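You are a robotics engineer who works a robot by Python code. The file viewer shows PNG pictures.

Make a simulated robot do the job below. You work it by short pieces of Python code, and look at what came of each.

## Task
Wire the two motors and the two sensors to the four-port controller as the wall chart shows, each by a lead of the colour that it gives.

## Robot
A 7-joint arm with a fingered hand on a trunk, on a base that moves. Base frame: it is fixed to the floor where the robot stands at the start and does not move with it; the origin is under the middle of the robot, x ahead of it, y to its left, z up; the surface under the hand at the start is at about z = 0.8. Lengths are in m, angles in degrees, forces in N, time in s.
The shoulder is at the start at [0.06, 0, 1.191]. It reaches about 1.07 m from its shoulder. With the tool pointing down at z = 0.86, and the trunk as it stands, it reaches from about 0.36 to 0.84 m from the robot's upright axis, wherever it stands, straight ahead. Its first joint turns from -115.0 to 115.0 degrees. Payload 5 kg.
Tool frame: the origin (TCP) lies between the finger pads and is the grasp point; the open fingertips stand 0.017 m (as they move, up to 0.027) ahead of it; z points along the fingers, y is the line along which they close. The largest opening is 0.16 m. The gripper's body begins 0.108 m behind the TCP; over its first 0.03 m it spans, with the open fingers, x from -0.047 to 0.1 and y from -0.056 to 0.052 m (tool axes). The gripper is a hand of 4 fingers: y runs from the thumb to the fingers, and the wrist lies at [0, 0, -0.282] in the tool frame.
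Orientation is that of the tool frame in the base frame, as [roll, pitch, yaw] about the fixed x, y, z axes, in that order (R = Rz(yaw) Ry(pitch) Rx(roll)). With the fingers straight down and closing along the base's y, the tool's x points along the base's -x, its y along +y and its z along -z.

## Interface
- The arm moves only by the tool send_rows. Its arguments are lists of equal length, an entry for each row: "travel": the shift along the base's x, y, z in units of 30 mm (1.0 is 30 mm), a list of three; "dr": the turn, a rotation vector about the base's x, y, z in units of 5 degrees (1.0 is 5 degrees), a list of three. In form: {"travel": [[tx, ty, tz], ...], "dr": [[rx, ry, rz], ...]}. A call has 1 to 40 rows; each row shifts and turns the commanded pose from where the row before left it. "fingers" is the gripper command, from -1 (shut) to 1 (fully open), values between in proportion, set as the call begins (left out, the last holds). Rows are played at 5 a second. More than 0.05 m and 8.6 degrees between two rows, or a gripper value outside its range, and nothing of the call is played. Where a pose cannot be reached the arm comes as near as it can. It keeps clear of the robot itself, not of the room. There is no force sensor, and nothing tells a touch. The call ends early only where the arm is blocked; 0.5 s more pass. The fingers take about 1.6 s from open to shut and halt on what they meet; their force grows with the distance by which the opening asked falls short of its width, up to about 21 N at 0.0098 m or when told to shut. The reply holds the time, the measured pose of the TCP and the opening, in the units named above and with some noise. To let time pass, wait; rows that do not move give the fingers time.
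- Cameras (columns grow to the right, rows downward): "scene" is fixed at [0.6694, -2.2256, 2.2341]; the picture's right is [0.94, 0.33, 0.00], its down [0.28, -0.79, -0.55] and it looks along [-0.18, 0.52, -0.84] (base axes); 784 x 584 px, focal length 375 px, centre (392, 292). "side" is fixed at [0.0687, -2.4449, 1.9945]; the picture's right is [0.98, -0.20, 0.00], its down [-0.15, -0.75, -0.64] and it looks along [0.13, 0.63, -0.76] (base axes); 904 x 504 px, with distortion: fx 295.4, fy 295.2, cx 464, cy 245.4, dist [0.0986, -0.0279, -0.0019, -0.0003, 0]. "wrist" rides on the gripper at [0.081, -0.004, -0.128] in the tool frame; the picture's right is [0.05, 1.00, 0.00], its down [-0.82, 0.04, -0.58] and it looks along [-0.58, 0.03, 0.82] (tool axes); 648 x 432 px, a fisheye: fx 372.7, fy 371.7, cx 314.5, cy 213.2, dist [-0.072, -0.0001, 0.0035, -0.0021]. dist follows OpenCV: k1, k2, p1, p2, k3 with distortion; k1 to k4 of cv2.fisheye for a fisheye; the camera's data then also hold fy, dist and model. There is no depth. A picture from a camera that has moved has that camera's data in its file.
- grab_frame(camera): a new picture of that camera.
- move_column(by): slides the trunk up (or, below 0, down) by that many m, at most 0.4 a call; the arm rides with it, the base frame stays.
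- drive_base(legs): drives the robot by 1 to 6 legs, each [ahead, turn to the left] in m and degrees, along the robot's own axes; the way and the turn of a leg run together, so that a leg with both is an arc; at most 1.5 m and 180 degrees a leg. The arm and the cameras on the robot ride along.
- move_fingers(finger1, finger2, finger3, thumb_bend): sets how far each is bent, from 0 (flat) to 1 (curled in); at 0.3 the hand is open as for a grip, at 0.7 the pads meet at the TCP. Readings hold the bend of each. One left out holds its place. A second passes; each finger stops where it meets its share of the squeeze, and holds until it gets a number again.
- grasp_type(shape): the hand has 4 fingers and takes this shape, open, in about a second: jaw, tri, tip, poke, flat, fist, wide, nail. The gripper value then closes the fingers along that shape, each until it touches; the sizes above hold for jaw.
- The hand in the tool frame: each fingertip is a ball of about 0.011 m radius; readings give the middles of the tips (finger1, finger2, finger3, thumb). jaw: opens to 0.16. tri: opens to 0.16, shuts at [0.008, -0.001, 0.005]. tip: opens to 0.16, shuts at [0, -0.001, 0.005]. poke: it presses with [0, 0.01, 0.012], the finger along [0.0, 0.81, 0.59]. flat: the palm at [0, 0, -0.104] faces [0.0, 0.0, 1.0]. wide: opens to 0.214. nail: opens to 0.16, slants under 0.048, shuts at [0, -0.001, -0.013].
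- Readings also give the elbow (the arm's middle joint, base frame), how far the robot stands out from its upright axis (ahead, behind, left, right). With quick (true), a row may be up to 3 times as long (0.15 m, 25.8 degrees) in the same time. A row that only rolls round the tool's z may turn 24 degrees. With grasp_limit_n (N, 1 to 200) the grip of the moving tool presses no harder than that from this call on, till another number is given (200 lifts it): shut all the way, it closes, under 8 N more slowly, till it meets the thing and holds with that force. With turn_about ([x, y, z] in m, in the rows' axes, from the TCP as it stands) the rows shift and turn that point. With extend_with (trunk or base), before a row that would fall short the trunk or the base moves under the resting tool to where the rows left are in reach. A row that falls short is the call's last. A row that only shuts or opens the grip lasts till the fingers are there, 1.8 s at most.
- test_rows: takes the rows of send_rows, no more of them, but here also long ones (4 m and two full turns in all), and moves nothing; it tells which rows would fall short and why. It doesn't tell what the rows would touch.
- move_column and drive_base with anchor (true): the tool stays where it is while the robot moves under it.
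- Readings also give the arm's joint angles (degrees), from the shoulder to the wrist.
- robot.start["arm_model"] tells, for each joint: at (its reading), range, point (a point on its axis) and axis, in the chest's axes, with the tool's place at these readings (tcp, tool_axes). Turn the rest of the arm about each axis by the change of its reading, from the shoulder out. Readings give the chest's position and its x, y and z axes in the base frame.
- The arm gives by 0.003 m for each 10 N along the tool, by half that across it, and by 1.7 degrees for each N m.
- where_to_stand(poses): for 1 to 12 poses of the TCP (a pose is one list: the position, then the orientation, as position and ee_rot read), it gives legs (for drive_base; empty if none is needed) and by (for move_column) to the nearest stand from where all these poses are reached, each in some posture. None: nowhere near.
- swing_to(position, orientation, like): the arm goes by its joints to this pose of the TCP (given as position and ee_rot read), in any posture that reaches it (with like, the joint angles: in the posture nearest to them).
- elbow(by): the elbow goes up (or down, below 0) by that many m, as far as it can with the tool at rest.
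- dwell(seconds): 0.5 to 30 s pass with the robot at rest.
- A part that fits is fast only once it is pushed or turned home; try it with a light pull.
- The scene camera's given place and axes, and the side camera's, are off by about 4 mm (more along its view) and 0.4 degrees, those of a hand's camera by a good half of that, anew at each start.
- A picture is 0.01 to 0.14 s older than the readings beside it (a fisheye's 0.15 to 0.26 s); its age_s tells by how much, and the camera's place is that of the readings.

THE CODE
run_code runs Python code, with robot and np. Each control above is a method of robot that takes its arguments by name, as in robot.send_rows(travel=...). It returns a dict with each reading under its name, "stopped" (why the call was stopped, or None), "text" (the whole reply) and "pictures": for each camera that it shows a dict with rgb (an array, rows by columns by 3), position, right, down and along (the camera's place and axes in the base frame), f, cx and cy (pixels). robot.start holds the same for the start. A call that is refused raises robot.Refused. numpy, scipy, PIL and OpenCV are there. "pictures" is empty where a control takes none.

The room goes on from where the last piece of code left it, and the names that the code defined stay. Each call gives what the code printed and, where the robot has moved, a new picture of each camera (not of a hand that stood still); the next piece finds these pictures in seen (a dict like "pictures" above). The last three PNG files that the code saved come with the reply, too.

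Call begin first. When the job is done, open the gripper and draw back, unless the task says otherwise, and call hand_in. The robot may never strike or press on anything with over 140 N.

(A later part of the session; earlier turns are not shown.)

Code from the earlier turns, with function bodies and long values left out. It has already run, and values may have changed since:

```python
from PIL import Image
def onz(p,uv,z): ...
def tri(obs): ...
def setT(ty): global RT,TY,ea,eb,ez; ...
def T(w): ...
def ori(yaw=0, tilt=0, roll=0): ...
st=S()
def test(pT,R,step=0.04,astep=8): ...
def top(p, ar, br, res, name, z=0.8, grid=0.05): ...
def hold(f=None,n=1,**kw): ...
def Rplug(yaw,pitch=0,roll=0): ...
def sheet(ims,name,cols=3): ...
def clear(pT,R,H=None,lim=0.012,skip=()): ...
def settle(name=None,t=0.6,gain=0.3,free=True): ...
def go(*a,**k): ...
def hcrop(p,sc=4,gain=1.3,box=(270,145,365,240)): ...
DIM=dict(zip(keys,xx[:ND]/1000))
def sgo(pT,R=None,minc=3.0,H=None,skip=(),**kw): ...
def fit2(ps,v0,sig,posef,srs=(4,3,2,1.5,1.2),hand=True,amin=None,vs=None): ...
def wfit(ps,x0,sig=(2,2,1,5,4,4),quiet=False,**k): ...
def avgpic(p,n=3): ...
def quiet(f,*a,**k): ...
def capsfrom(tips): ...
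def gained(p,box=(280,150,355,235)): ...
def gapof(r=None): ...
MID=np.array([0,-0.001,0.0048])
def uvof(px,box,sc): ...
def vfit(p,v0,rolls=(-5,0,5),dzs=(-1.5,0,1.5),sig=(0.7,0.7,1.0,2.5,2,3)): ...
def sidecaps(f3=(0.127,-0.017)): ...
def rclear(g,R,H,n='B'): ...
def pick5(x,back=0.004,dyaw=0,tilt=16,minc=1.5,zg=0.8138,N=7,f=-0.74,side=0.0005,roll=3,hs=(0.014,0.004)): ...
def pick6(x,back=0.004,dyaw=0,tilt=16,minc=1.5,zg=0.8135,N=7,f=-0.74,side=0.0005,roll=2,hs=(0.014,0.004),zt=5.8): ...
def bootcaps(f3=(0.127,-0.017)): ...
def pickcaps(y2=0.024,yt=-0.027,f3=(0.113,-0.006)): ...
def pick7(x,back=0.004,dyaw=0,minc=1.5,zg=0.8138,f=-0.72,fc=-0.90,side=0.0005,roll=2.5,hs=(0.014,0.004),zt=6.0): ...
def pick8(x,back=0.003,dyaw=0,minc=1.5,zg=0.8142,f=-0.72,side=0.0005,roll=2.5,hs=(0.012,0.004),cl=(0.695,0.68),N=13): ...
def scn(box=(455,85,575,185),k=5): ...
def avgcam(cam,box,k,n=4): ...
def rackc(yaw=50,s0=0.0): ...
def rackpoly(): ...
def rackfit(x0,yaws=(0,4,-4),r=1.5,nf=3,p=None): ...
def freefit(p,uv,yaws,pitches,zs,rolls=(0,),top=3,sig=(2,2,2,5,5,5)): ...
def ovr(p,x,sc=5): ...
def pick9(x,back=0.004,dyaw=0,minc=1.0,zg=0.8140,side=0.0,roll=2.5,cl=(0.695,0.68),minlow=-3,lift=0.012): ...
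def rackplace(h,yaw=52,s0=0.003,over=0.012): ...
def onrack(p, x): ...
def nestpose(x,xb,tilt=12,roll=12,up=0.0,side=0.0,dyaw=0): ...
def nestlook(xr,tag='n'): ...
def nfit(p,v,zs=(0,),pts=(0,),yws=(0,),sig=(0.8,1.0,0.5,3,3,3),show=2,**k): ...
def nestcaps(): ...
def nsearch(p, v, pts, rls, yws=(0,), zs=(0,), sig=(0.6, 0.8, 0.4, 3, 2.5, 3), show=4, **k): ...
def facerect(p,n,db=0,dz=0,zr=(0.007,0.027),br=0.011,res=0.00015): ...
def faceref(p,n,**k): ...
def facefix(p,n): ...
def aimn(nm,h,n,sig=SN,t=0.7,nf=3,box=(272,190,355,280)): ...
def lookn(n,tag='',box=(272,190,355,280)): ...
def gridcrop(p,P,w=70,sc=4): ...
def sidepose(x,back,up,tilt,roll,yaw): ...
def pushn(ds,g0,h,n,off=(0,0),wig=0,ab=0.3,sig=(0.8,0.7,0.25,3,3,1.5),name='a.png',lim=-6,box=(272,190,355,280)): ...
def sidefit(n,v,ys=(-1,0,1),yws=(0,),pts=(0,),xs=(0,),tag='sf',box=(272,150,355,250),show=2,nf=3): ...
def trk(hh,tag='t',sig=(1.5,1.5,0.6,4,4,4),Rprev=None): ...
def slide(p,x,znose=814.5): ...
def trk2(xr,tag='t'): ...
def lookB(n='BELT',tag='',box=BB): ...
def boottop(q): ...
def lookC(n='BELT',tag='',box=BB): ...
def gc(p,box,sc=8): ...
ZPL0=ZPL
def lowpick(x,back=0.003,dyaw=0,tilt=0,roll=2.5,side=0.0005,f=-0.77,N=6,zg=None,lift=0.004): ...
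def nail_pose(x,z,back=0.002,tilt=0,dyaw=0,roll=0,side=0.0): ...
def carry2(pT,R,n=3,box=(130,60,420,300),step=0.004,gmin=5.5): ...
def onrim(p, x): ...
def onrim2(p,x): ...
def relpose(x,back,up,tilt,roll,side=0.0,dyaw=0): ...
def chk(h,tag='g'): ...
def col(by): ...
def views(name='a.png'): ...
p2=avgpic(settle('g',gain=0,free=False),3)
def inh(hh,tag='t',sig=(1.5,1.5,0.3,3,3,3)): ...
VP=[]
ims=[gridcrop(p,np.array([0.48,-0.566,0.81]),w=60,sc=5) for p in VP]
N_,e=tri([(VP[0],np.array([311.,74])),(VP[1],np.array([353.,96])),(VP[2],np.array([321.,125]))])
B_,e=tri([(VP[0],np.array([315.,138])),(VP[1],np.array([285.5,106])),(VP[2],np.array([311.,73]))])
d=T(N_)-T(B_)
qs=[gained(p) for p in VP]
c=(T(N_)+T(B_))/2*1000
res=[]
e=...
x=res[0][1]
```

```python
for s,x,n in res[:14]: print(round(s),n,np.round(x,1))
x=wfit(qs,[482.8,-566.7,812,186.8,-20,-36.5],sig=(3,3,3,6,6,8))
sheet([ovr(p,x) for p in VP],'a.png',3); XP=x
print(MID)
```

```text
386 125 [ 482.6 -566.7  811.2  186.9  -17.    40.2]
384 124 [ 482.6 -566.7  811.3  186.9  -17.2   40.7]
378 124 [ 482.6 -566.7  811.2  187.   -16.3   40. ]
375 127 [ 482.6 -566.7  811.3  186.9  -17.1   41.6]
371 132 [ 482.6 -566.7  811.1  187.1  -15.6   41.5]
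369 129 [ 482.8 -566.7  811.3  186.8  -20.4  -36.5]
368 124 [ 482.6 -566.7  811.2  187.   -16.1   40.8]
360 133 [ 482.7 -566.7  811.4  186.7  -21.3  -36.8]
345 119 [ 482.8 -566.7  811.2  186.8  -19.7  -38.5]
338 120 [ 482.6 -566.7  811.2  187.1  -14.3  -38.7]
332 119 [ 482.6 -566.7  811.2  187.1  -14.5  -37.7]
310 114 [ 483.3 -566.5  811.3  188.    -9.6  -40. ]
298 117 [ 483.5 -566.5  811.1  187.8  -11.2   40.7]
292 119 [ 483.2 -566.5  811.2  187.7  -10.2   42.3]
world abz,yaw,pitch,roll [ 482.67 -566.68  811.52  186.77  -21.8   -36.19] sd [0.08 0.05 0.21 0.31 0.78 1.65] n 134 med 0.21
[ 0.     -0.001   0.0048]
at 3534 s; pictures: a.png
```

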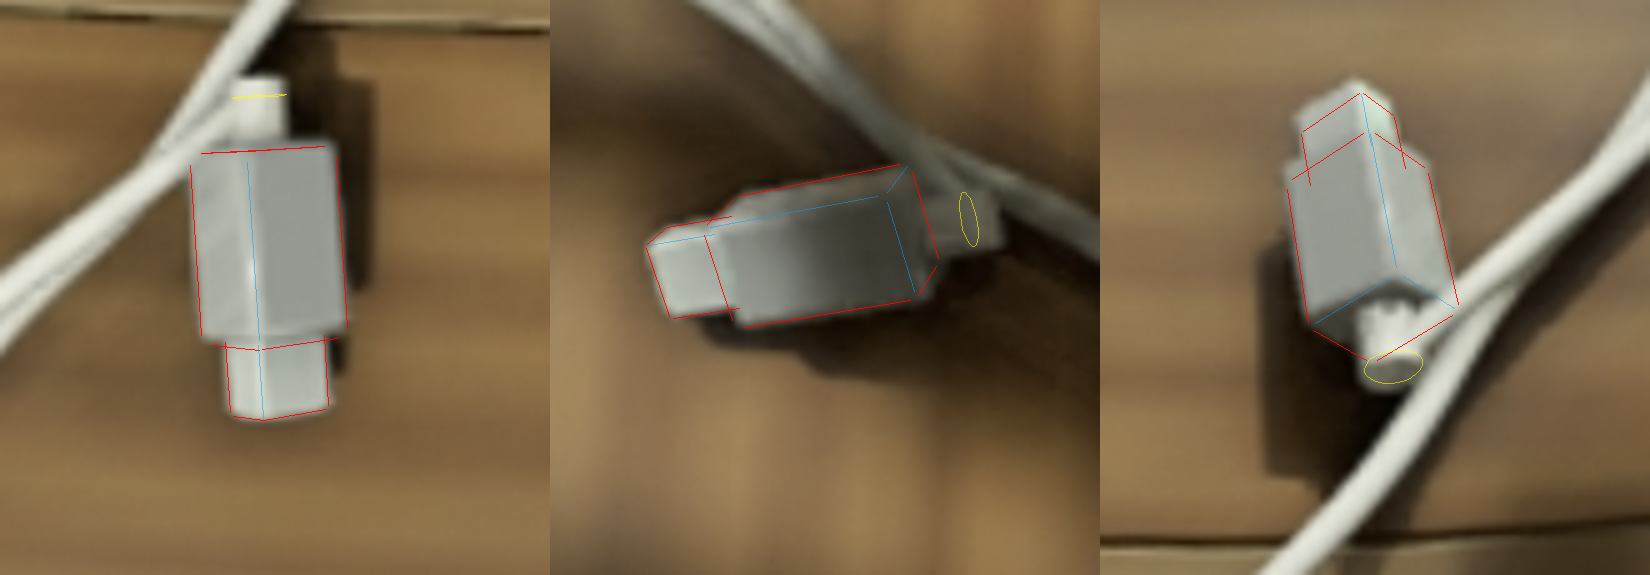

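```python
ims=[]
for i,p in enumerate(VP):
    top(gained(p),(0.42,0.60),(-0.63,-0.48),0.00025,'t%d.png'%i,z=0.810,grid=0.02); ims.append(Image.open('t%d.png'%i).copy())
import os
for i in range(3): os.remove('t%d.png'%i)
sheet(ims,'a.png',3)
```

```text
at 3534 s; pictures: a.png
```

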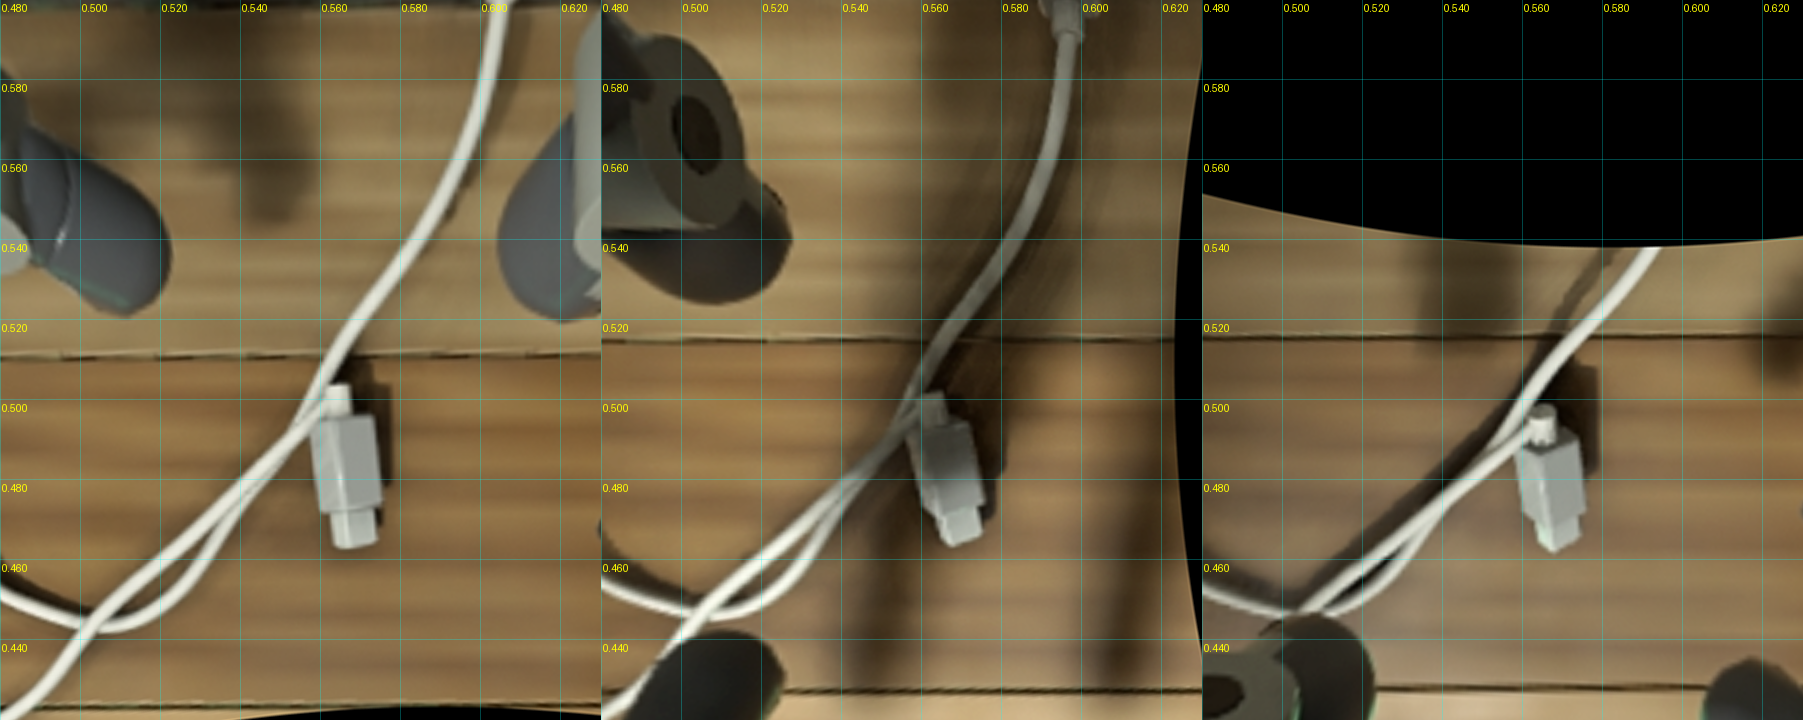

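```python
print(DIM)
x=XP; Rp=RT.T@Rplug(*x[3:])
L=DIM['L']*1000
print('corners',[np.round(x[:3]+Rp@np.array([sx*L/2,sy*6.4,sz*5.7]),1)[2] for sx in (1,-1) for sy in (1,-1) for sz in (1,-1)])
for yw in (120,60,0):
    sgo([0.46,-0.575,0.925],ori(yw,0,0),step=0.03,astep=8)
def ballto(P,R,k=1,**kw):
    t=np.array(st.last['fingertips'])[k]; return np.asarray(P)-T(R@t)
R=ori(0,0,-8)
print('thumb dz',T(R@(np.array(st.last['fingertips'])[3]-np.array(st.last['fingertips'])[1])))
g=ballto([0.461,-0.549,0.840],R); print(g,clear(g,R,capsfrom(st.last['fingertips'])))
```

```text
{'L': 0.0217, 'W': np.float64(0.012799091533018774), 'H': np.float64(0.011075877361825743), 'l': 0.0081, 'w': np.float64(0.009308691072152991), 'h': 0.0062, 'r': np.float64(0.0012113528574884099), 'rn': np.float64(0.0004), 'oz': 0.0}
corners [np.float64(808.3), np.float64(799.7), np.float64(815.3), np.float64(806.7), np.float64(816.3), np.float64(807.8), np.float64(823.3), np.float64(814.8)]
thumb dz [-0.0003     -0.07830719  0.01332796]
[ 0.4605     -0.58559709  0.85120235] {}
at 3540 s; pictures: scene, wrist, side
```

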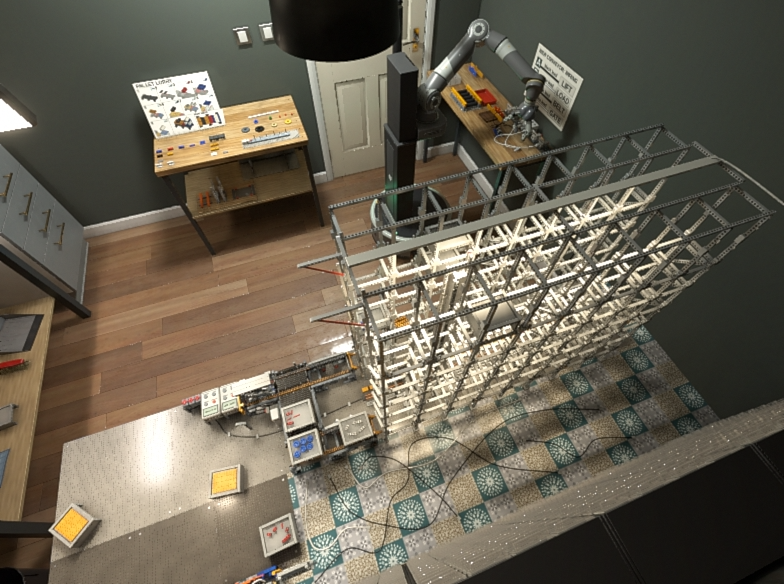

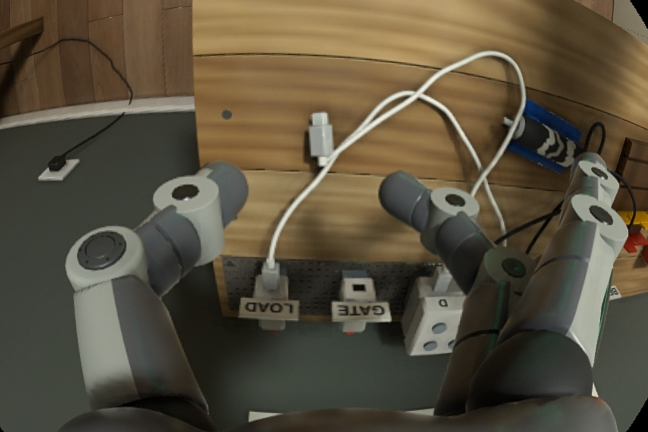

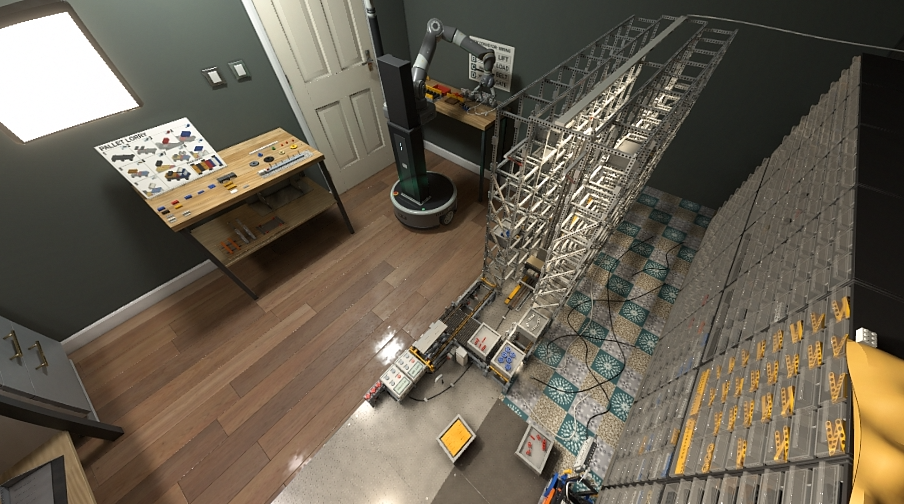

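```python
R=ori(0,0,-8)
sgo(ballto([0.459,-0.550,0.836],R),R,step=0.02,astep=5); p=avgpic(quiet(settle,'n0'),2)
x=wfit([gained(p)],XP,sig=(2,2,0.3,3,2,3)); 
def ballT(p,k=1): return T(p['tcp']+p['Rt']@p['tips'][k])
print(np.round(ballT(p),4))
ims=[ovr(p,x)]
sgo(ballto([0.459,-0.550,0.8165],R),R,step=0.004,minc=1); p=avgpic(quiet(settle,'n1',gain=0),2); print(np.round(ballT(p),4),p['dev'])
x=wfit([gained(p)],x,sig=(2,2,0.3,3,2,3)); ims.append(ovr(p,x))
sheet(ims,'a.png',2)
```

```text
world abz,yaw,pitch,roll [ 483.04 -567.22  811.77  188.05  -20.99  -36.51] sd [0.18 0.06 0.28 0.35 1.7  2.64] n 34 med 0.24
[ 0.4591 -0.5502  0.8356]
clear {'f2/table': 3.5}
[ 0.4595 -0.5493  0.8164] [ 1.03222305  1.37539578 -0.11945289]
world abz,yaw,pitch,roll [ 483.28 -567.64  812.07  187.59  -21.8   -35.52] sd [0.2  0.05 0.28 0.33 1.6  2.48] n 34 med 0.19
at 3544 s; pictures: scene, wrist, side, a.png
```

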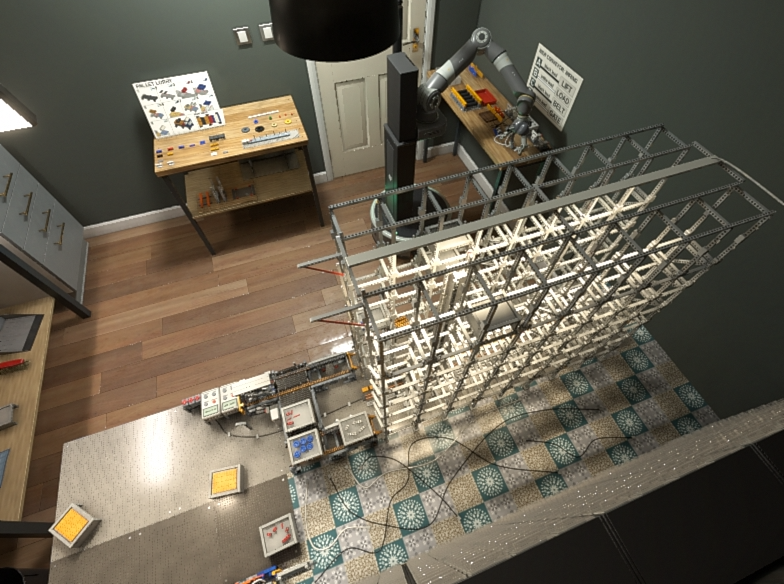

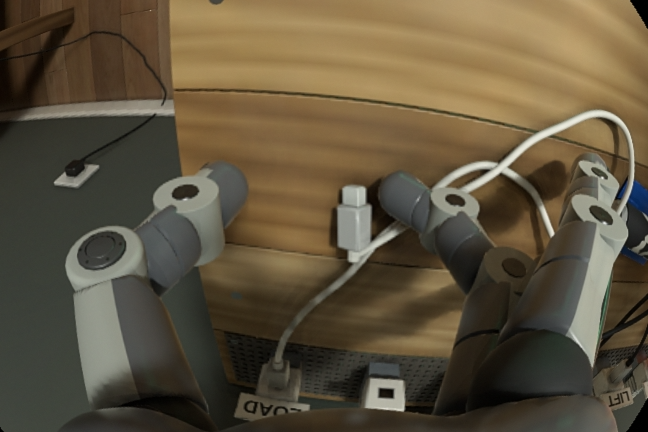

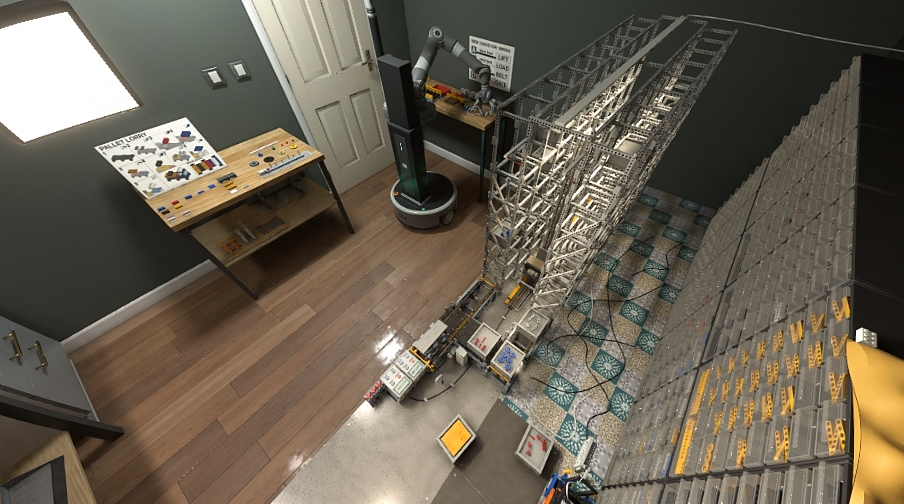

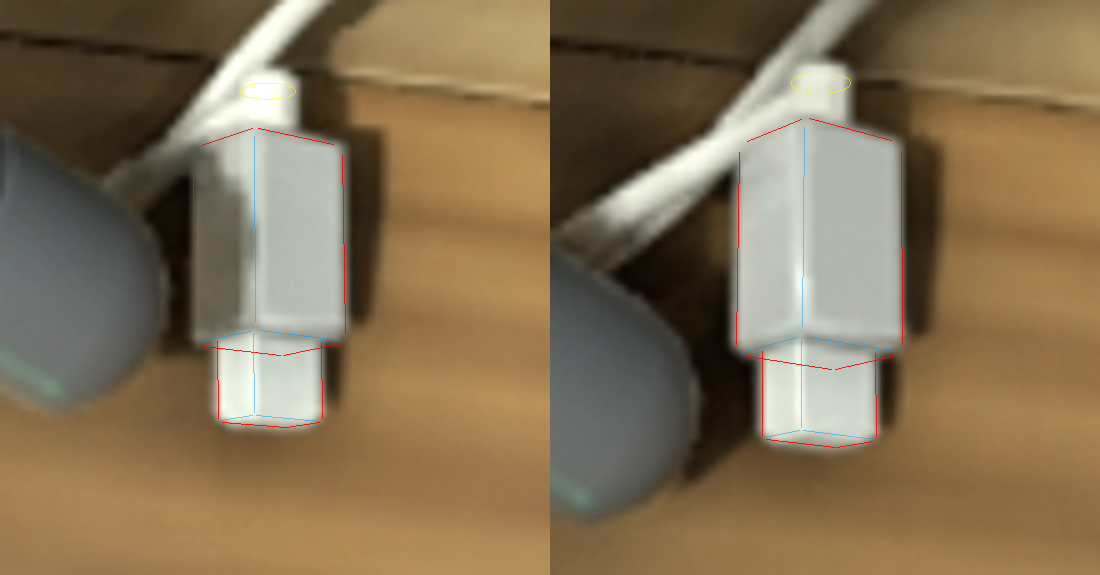

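```python
BXN=(300,150,420,290)
ims=[]
for P in ([0.4645,-0.555,0.8155],[0.4675,-0.560,0.8155],[0.4684,-0.566,0.8155],[0.4695,-0.573,0.8155]):
    go(ballto(P,R),R,step=0.002); p=quiet(settle,'n',gain=0); ims.append(hcrop(gained(p),4,1.0,BXN)); print(np.round(ballT(p),4),np.round(p['dev'],1))
sheet(ims,'a.png',4)
```

```text
[ 0.4647 -0.5543  0.8156] [0.3 1.5 0.4]
[ 0.468  -0.5592  0.815 ] [ 0.9  1.6 -0.8]
[ 0.4681 -0.5649  0.8153] [-0.6  2.3 -0.3]
[ 0.4695 -0.5729  0.8153] [-0.1  0.3 -0.2]
at 3550 s; pictures: scene, wrist, side, a.png
```

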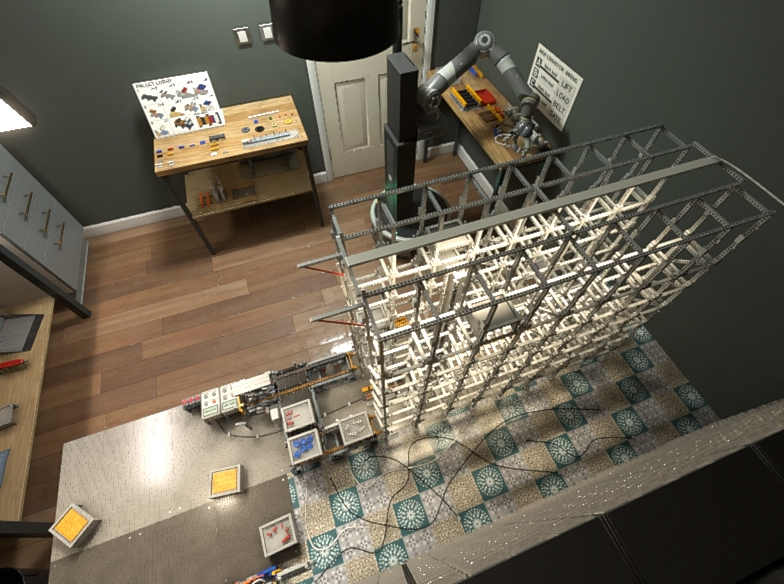

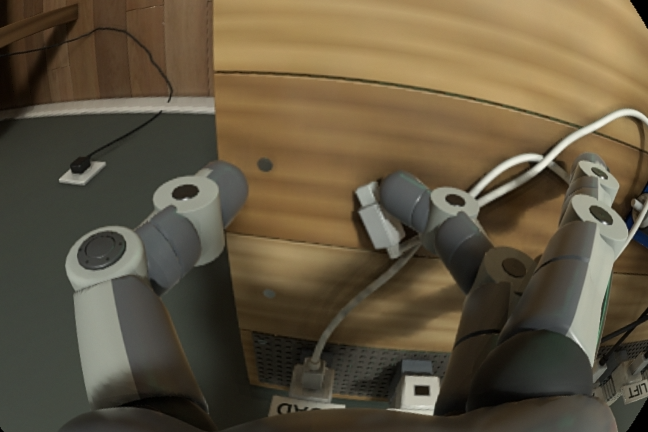

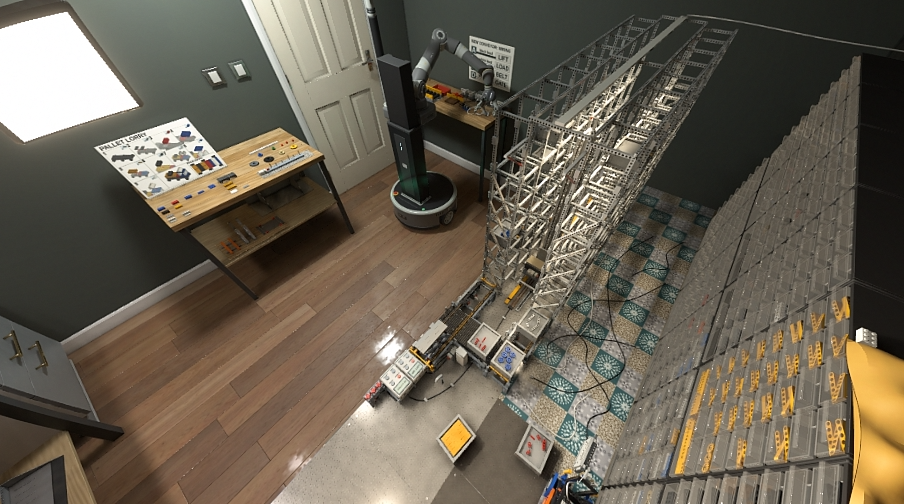

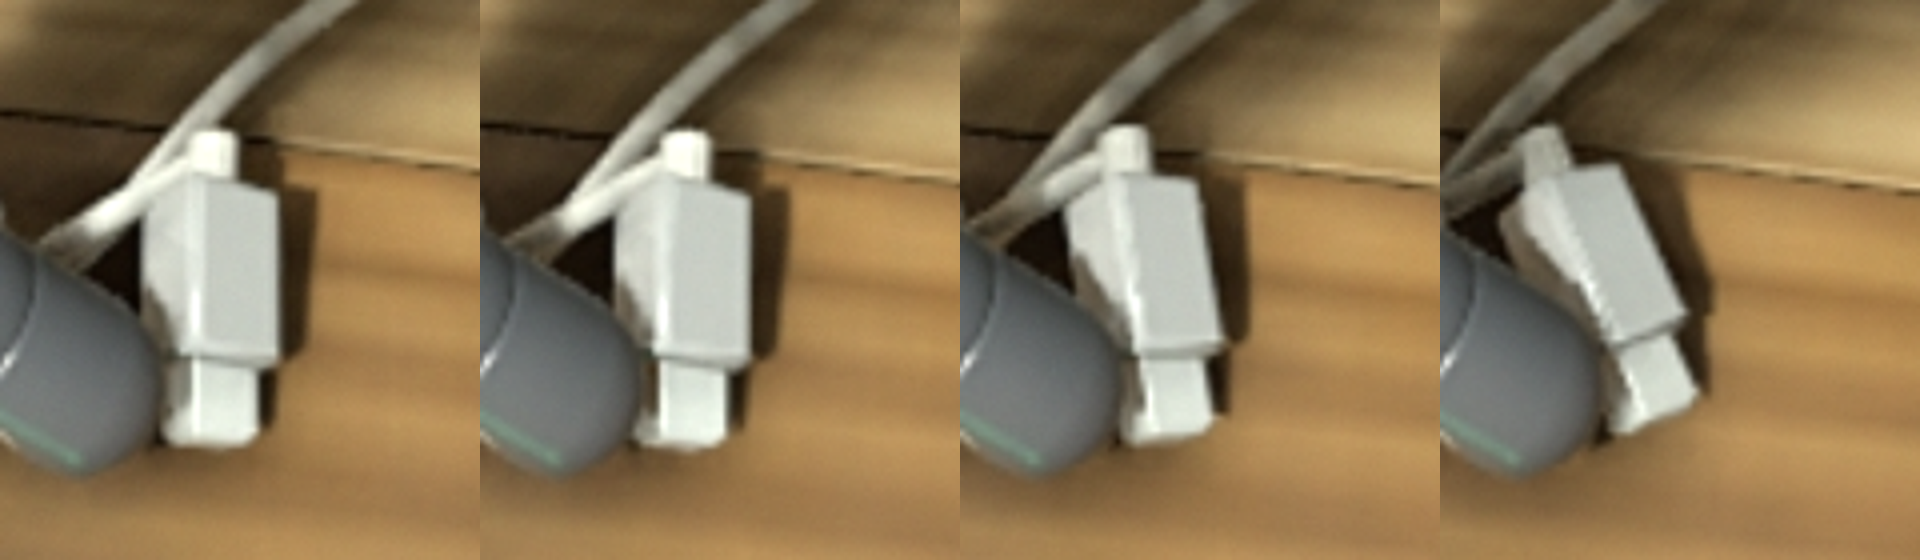

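```python
p=avgpic(quiet(settle,'n',gain=0),2)
x=freefit(p,(380,226),(205,215,225),(-20,-10),(811,),rolls=(-35,-20,0))
ims=[ovr(p,x)]; print(np.round(x[:3]+RT.T@Rplug(*x[3:])@np.array([-15,0,0]),1))
for P in ([0.4715,-0.579,0.8155],[0.475,-0.584,0.8155],[0.479,-0.588,0.8155]):
    go(ballto(P,R),R,step=0.002); p=quiet(settle,'n',gain=0); ims.append(hcrop(gained(p),4,1.0,(310,150,440,290))); print(np.round(ballT(p),4),np.round(p['dev'],1))
sheet(ims,'a.png',4); Image.open('a.png').resize((1800,470)).save('a.png')
```

```text
s 108 n 32 [ 487.4 -578.4  813.7  216.   -26.5  -21.3]
  s 108 n 32 [ 487.6 -578.5  813.5  216.5  -26.5  -32.3]
  s 107 n 22 [ 490.9 -577.4  811.3  209.3   -4.1  -30.5]
[ 498.2 -570.5  820.4]
[ 0.4716 -0.5783  0.8148] [ 0.2  1.4 -1.2]
[ 0.4748 -0.5836  0.815 ] [-0.3  0.8 -0.9]
[ 0.4789 -0.5872  0.8149] [-0.3  1.6 -1.1]
at 3556 s; pictures: scene, wrist, side, a.png
```

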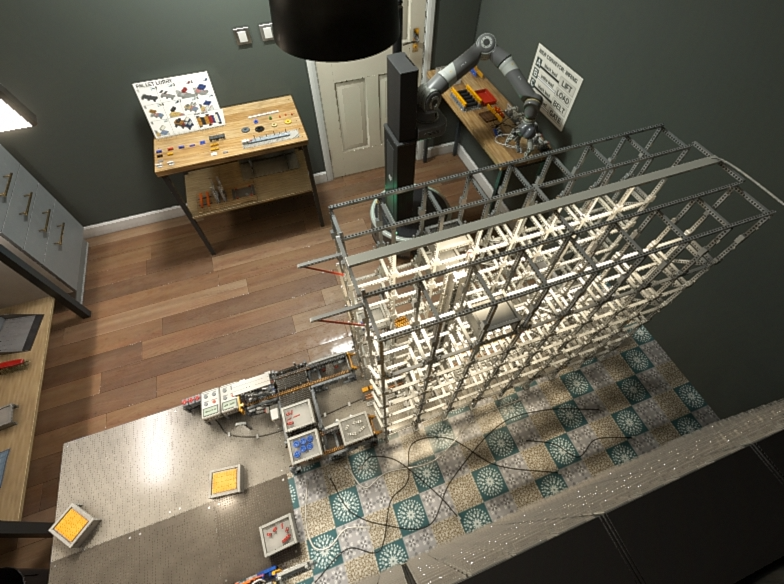

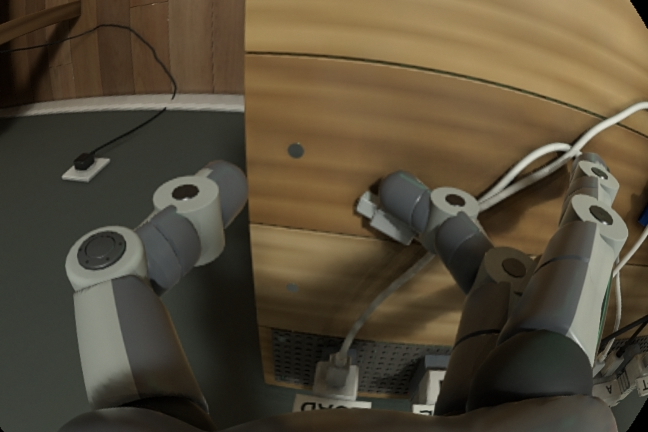

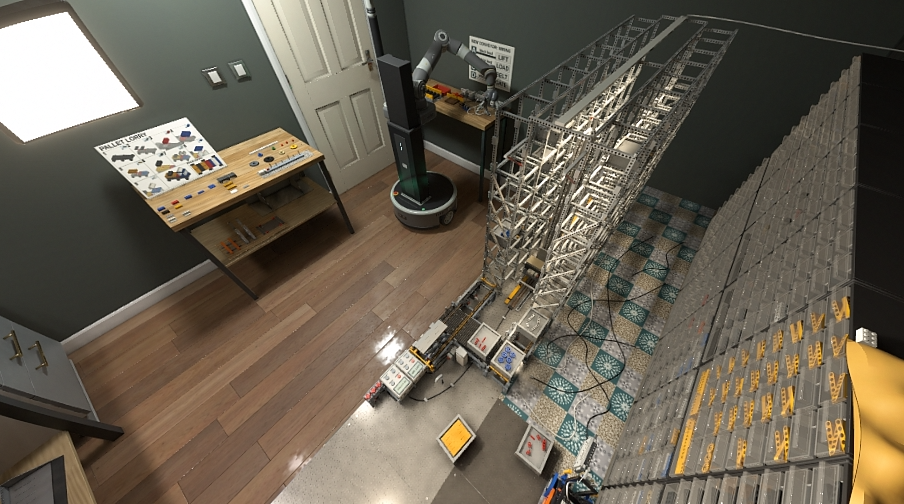

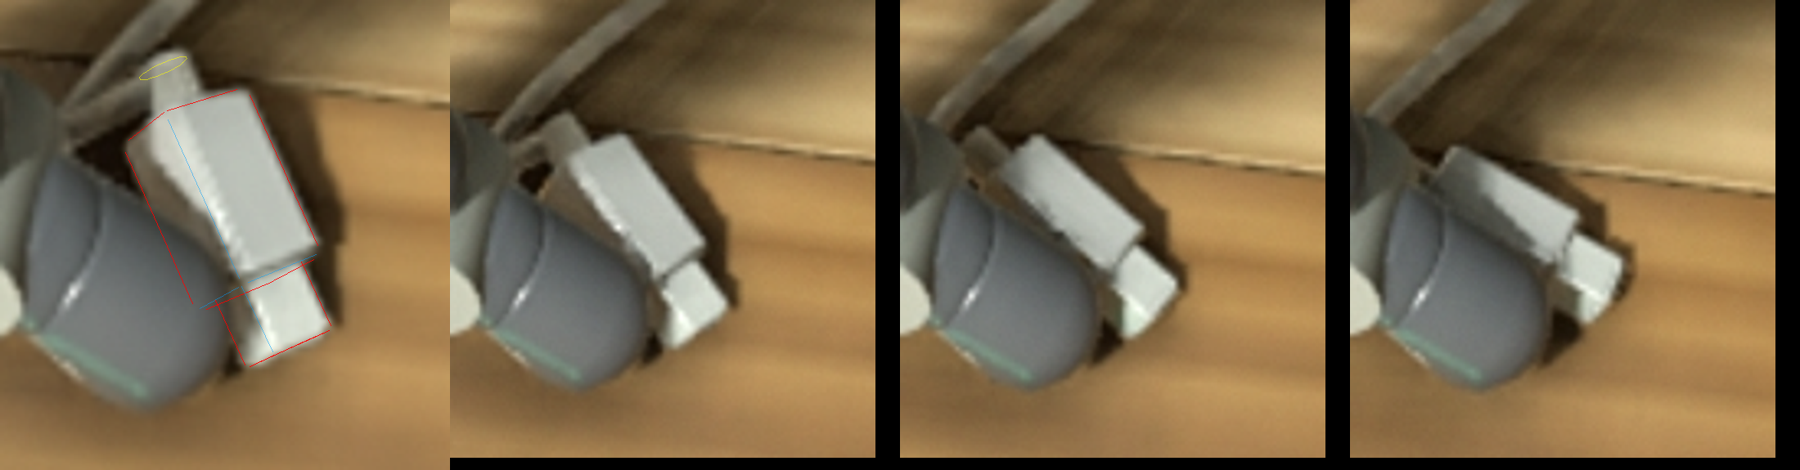

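```python
go(ballto([0.473,-0.587,0.8175],R),R,step=0.002); go(ballto([0.470,-0.587,0.845],R),R,step=0.01)
sgo([0.485,-0.585,0.875],ori(0,0,0),step=0.02,astep=5); p1=avgpic(quiet(settle,'v1'),3)
print(test([0.495,-0.585,0.875],ori(-100,0,0)))
for yw in (-50,-100): sgo([0.495,-0.580,0.885],ori(yw,0,0),step=0.03,astep=8)
sgo([0.495,-0.580,0.865],step=0.02); p2=avgpic(settle('v2'),3)
sheet([gridcrop(p,np.array([0.495,-0.585,0.81]),w=60,sc=5) for p in (p1,p2)],'a.png',2)
```

```text
every row is in reach
fingertips at the last pose, as now bent (base frame): [[0.847, -0.051, 0.89], [0.786, -0.119, 0.869], [0.877, -0.103, 0.89], [0.717, -0.158, 0.871]]
clear {'f3/LOADlab': -3.9, 'f1/LOADlab': 1.4, 'f1/LOADbody': 7.7}
Traceback (most recent call last):
  File "code595", line 5, in <module>
    sgo([0.495,-0.580,0.865],step=0.02); p2=avgpic(settle('v2'),3)
    ~~~^^^^^^^^^^^^^^^^^^^^^^^^^^^^^^^^
  File "code45", line 18, in sgo
    if c and min(c.values())<minc: raise RuntimeError('too close')
                                   ^^^^^^^^^^^^^^^^^^^^^^^^^^^^^^^
RuntimeError: too close
at 3564 s; pictures: scene, wrist, side
```

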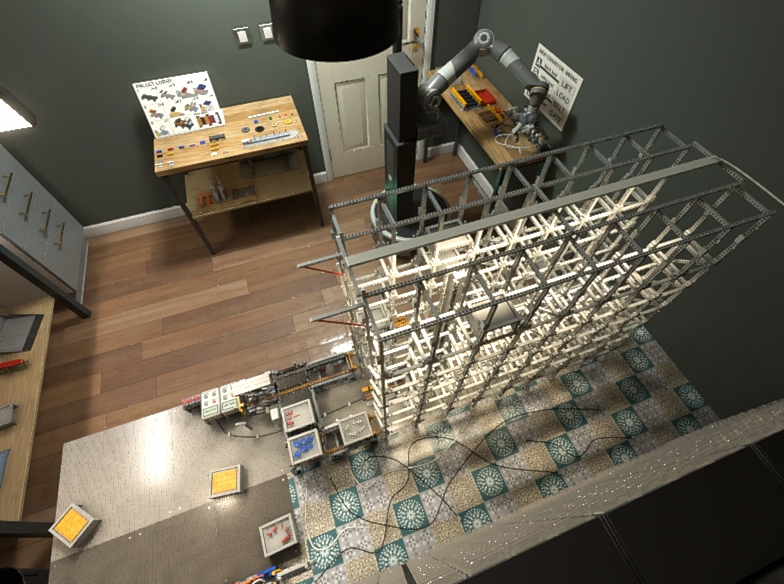

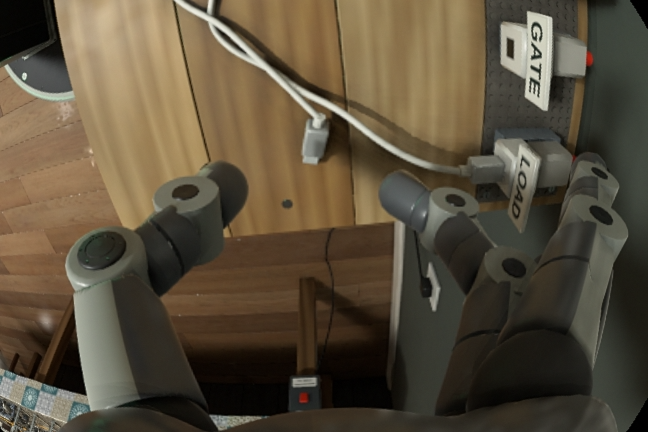

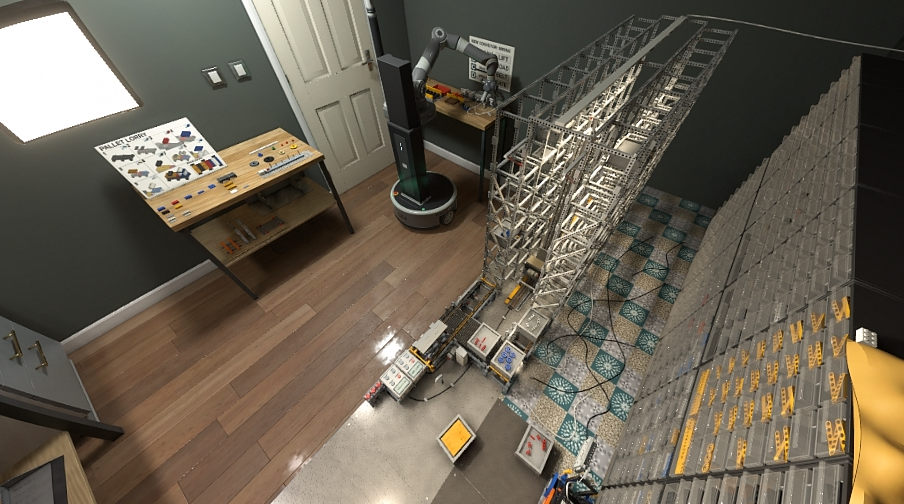

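```python
p2=avgpic(settle('v2'),3)
qs=[gained(p1),gained(p2)]
res=[]
c=T(onz(p2,np.array([315.,143]),0.811))*1000; print(c)
for rl in (-30,-15,0,15):
  for pt in (-20,-10,0):
    for yw in (235,245,255):
        try:
            x=wfit(qs,[c[0],c[1],811,yw,pt,rl],sig=(3,3,3,6,6,8),quiet=True); res.append((fit2.n/(fit2.med+0.15),x,fit2.n))
        except Exception as e: pass
res.sort(key=lambda r:-r[0])
for s,x,n in res[:6]: print(round(s),n,np.round(x,1))
x=res[0][1]; XP=x
sheet([ovr(p,x) for p in (p1,p2)]+[gridcrop(p,x[:3]/1000,w=55,sc=5) for p in (p1,p2)],'a.png',2)
```

```text
v2 T [ 0.4952 -0.5797  0.8849] dev [ 0.4  0.6 -0.2] rot [-0.  -0.1 -0. ] f2 [-0.0005, 0.0378, 0.006] th [-0.0002, -0.0416, 0.0037] J [-16, 57, -68, 95, -100, -81, 148]
[ 494.89171106 -589.45854148  811.        ]
362 101 [ 495.1 -586.   811.8  254.2  -18.5   -0.6]
353 102 [ 495.1 -586.   811.7  254.2  -18.3   -0.7]
352 99 [ 495.1 -586.1  811.7  254.2  -18.5   -1. ]
351 101 [ 495.1 -586.   811.7  254.2  -18.6   -0.6]
343 99 [ 495.1 -586.1  811.7  254.2  -18.4   -1.3]
338 96 [ 495.1 -586.2  811.6  254.3  -18.6   -1.3]
(np.int64(255), np.int64(96), np.int64(365), np.int64(206))
(np.int64(259), np.int64(83), np.int64(369), np.int64(193))
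at 3564 s; pictures: scene, wrist, side, a.png
```

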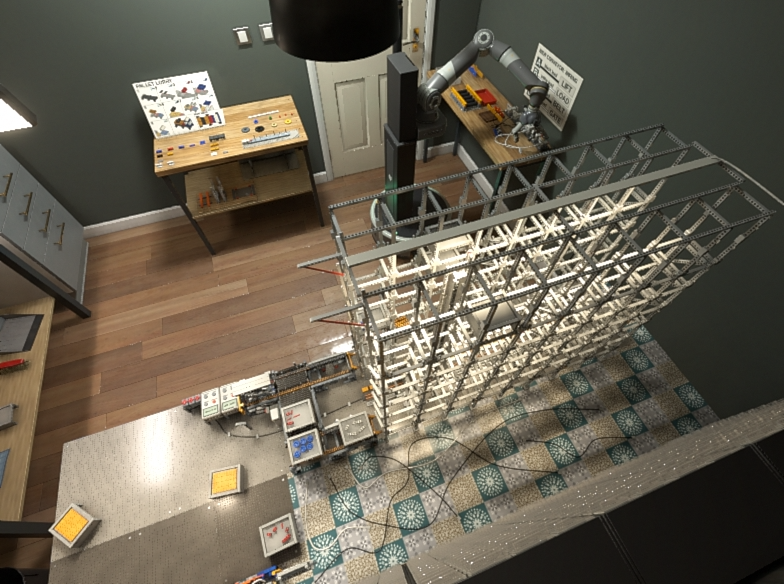

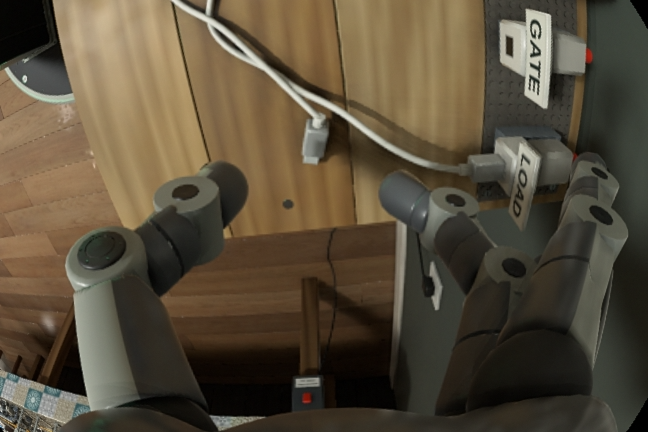

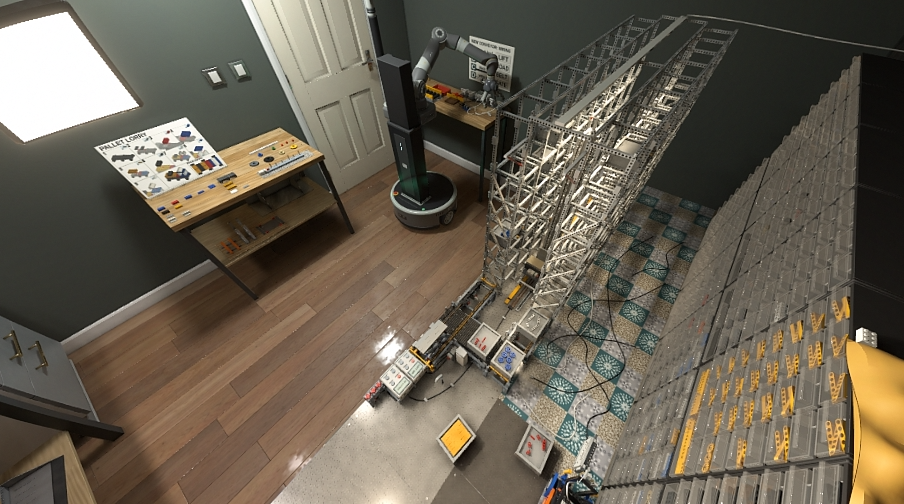

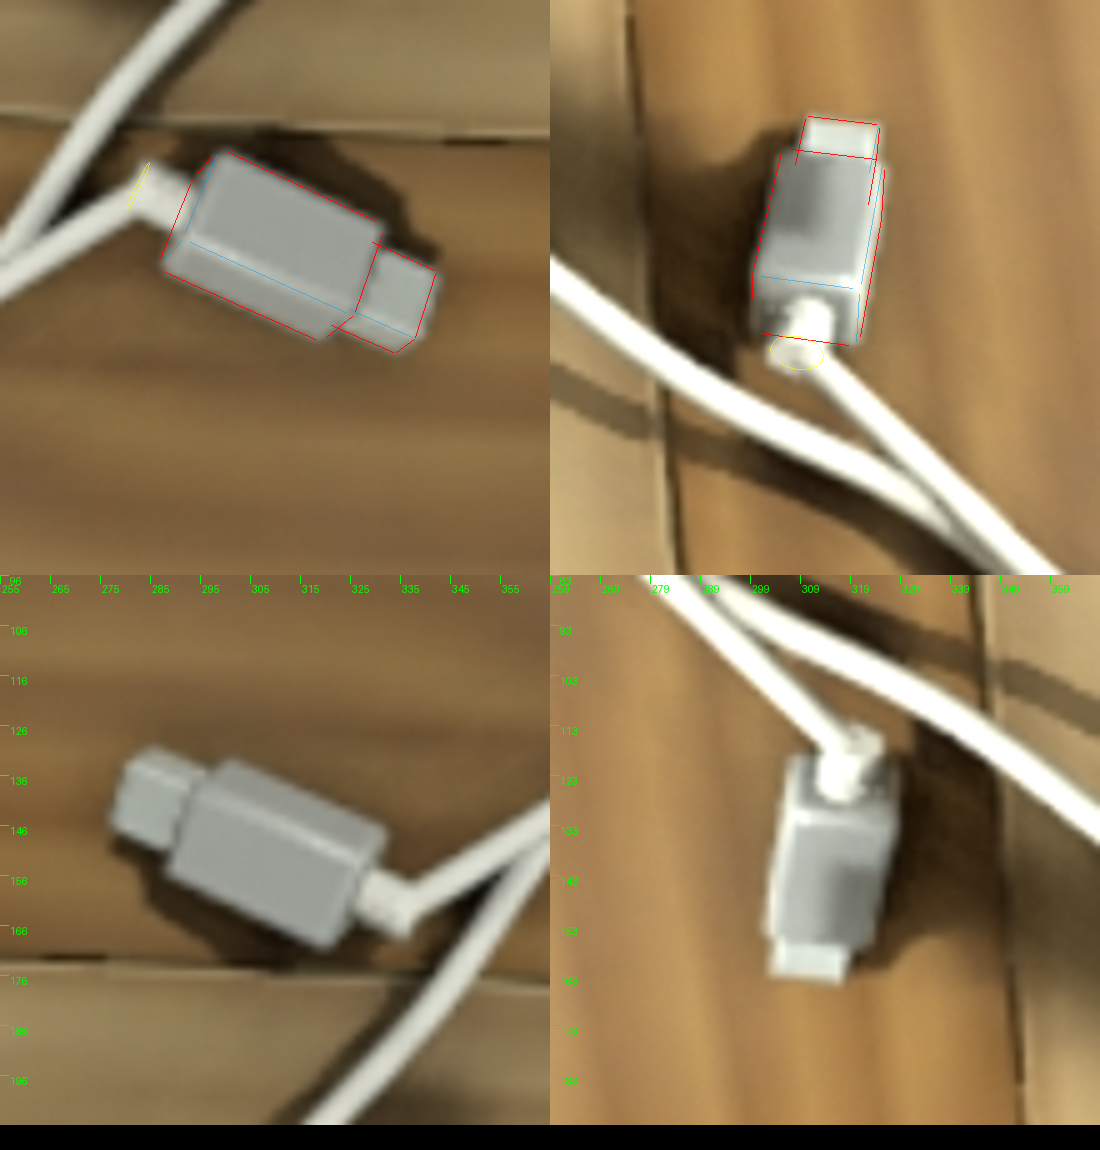

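```python
sgo([0.490,-0.580,0.905],step=0.02)
hold(-0.72,3,grasp_limit_n=200); print(st.last['bend'],np.round(st.last['fingertips'],4),gapof())
TB={}
for b in (0.1,0.2,0.3,0.4):
    st.last=robot.move_fingers(finger1=b); TB[b]=np.array(st.last['fingertips']); print(b,st.last['bend'],np.round(TB[b],4).tolist())
x=XP
for b in TB:
  for dy in (0,-5):
    g,Rh=relpose(x,0.007,0.0005,22,0,dyaw=dy)
    print(b,dy,np.round(g,4),clear(g,Rh,capsfrom(TB[b])))
```

```text
[0.01, 0.65, 0.02, 0.65] [[ 0.0308  0.1246 -0.0156]
 [ 0.0004  0.0202  0.0066]
 [-0.0305  0.1241 -0.0152]
 [-0.0005 -0.0233  0.0041]] 19.5
0.1 [0.11, 0.65, 0.02, 0.65] [[0.0298, 0.1152, -0.0071], [0.0004, 0.0202, 0.0066], [-0.0305, 0.1247, -0.0152], [-0.0005, -0.0233, 0.0041]]
0.2 [0.19, 0.65, 0.02, 0.65] [[0.0296, 0.1037, -0.0006], [0.0004, 0.0202, 0.0066], [-0.0305, 0.1247, -0.0152], [-0.0005, -0.0233, 0.0041]]
0.3 [0.3, 0.65, 0.02, 0.65] [[0.0305, 0.0911, 0.0059], [0.0004, 0.0202, 0.0066], [-0.0305, 0.1247, -0.0152], [-0.0005, -0.0233, 0.0041]]
0.4 [0.35, 0.65, 0.02, 0.65] [[0.0303, 0.0801, 0.0063], [0.0004, 0.0202, 0.0066], [-0.0305, 0.1247, -0.0152], [-0.0005, -0.0233, 0.0041]]
0.1 0 [ 0.4979 -0.5798  0.8192] {'f2/table': -0.6, 'f1/table': 9.8, 'th/table': 0.4, 'f1/plate': 5.8, 'f1/LOAD': -5.9, 'f3/LOADlab': 2.9, 'f1/LOADlab': -5.3, 'f1/LOADbody': -8.4, 'f1/plLOAD': 3.9}
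0.1 -5 [ 0.4981 -0.5799  0.8192] {'f2/table': -1.2, 'f1/table': 6.5, 'th/table': 1.0, 'f1/plate': 2.5, 'f1/LOAD': -15.9, 'f1/LOADlab': -4.8, 'f1/LOADbody': -16.2, 'f1/plLOAD': -4.9, 'f1/btLOAD': 10.4}
0.2 0 [ 0.4979 -0.5798  0.8192] {'f2/table': -0.6, 'f1/table': 3.4, 'th/table': 0.4, 'f1/plate': -0.2, 'f1/LOAD': -3.2, 'f3/LOADlab': 2.9, 'f1/LOADlab': 4.6, 'f1/LOADbody': -3.0, 'f1/plLOAD': 6.3}
0.2 -5 [ 0.4981 -0.5799  0.8192] {'f2/table': -1.2, 'f1/table': 0.4, 'th/table': 1.0, 'f1/plate': -2.9, 'f1/LOAD': -10.8, 'f1/LOADlab': 4.3, 'f1/LOADbody': -5.1, 'f1/plLOAD': -1.7, 'f1/btLOAD': 6.3}
0.3 0 [ 0.4979 -0.5798  0.8192] {'f2/table': -0.6, 'f1/table': -3.0, 'th/table': 0.4, 'f1/plate': 4.6, 'f1/LOAD': 5.5, 'f3/LOADlab': 2.9, 'f1/LOADbody': 9.0, 'f1/plLOAD': 9.7}
0.3 -5 [ 0.4981 -0.5799  0.8192] {'f2/table': -1.2, 'f1/table': -5.6, 'th/table': 1.0, 'f1/plate': 4.2, 'f1/LOAD': 1.8, 'f1/LOADbody': 7.1, 'f1/plLOAD': 2.6, 'f1/btLOAD': 6.5}
0.4 0 [ 0.4979 -0.5798  0.8192] {'f2/table': -0.6, 'f1/table': -3.2, 'th/table': 0.4, 'f3/LOADlab': 2.9}
0.4 -5 [ 0.4981 -0.5799  0.8192] {'f2/table': -1.2, 'f1/table': -5.5, 'th/table': 1.0, 'f1/plLOAD': 6.7, 'f1/btLOAD': 9.4}
at 3570 s; pictures: scene, wrist, side
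```

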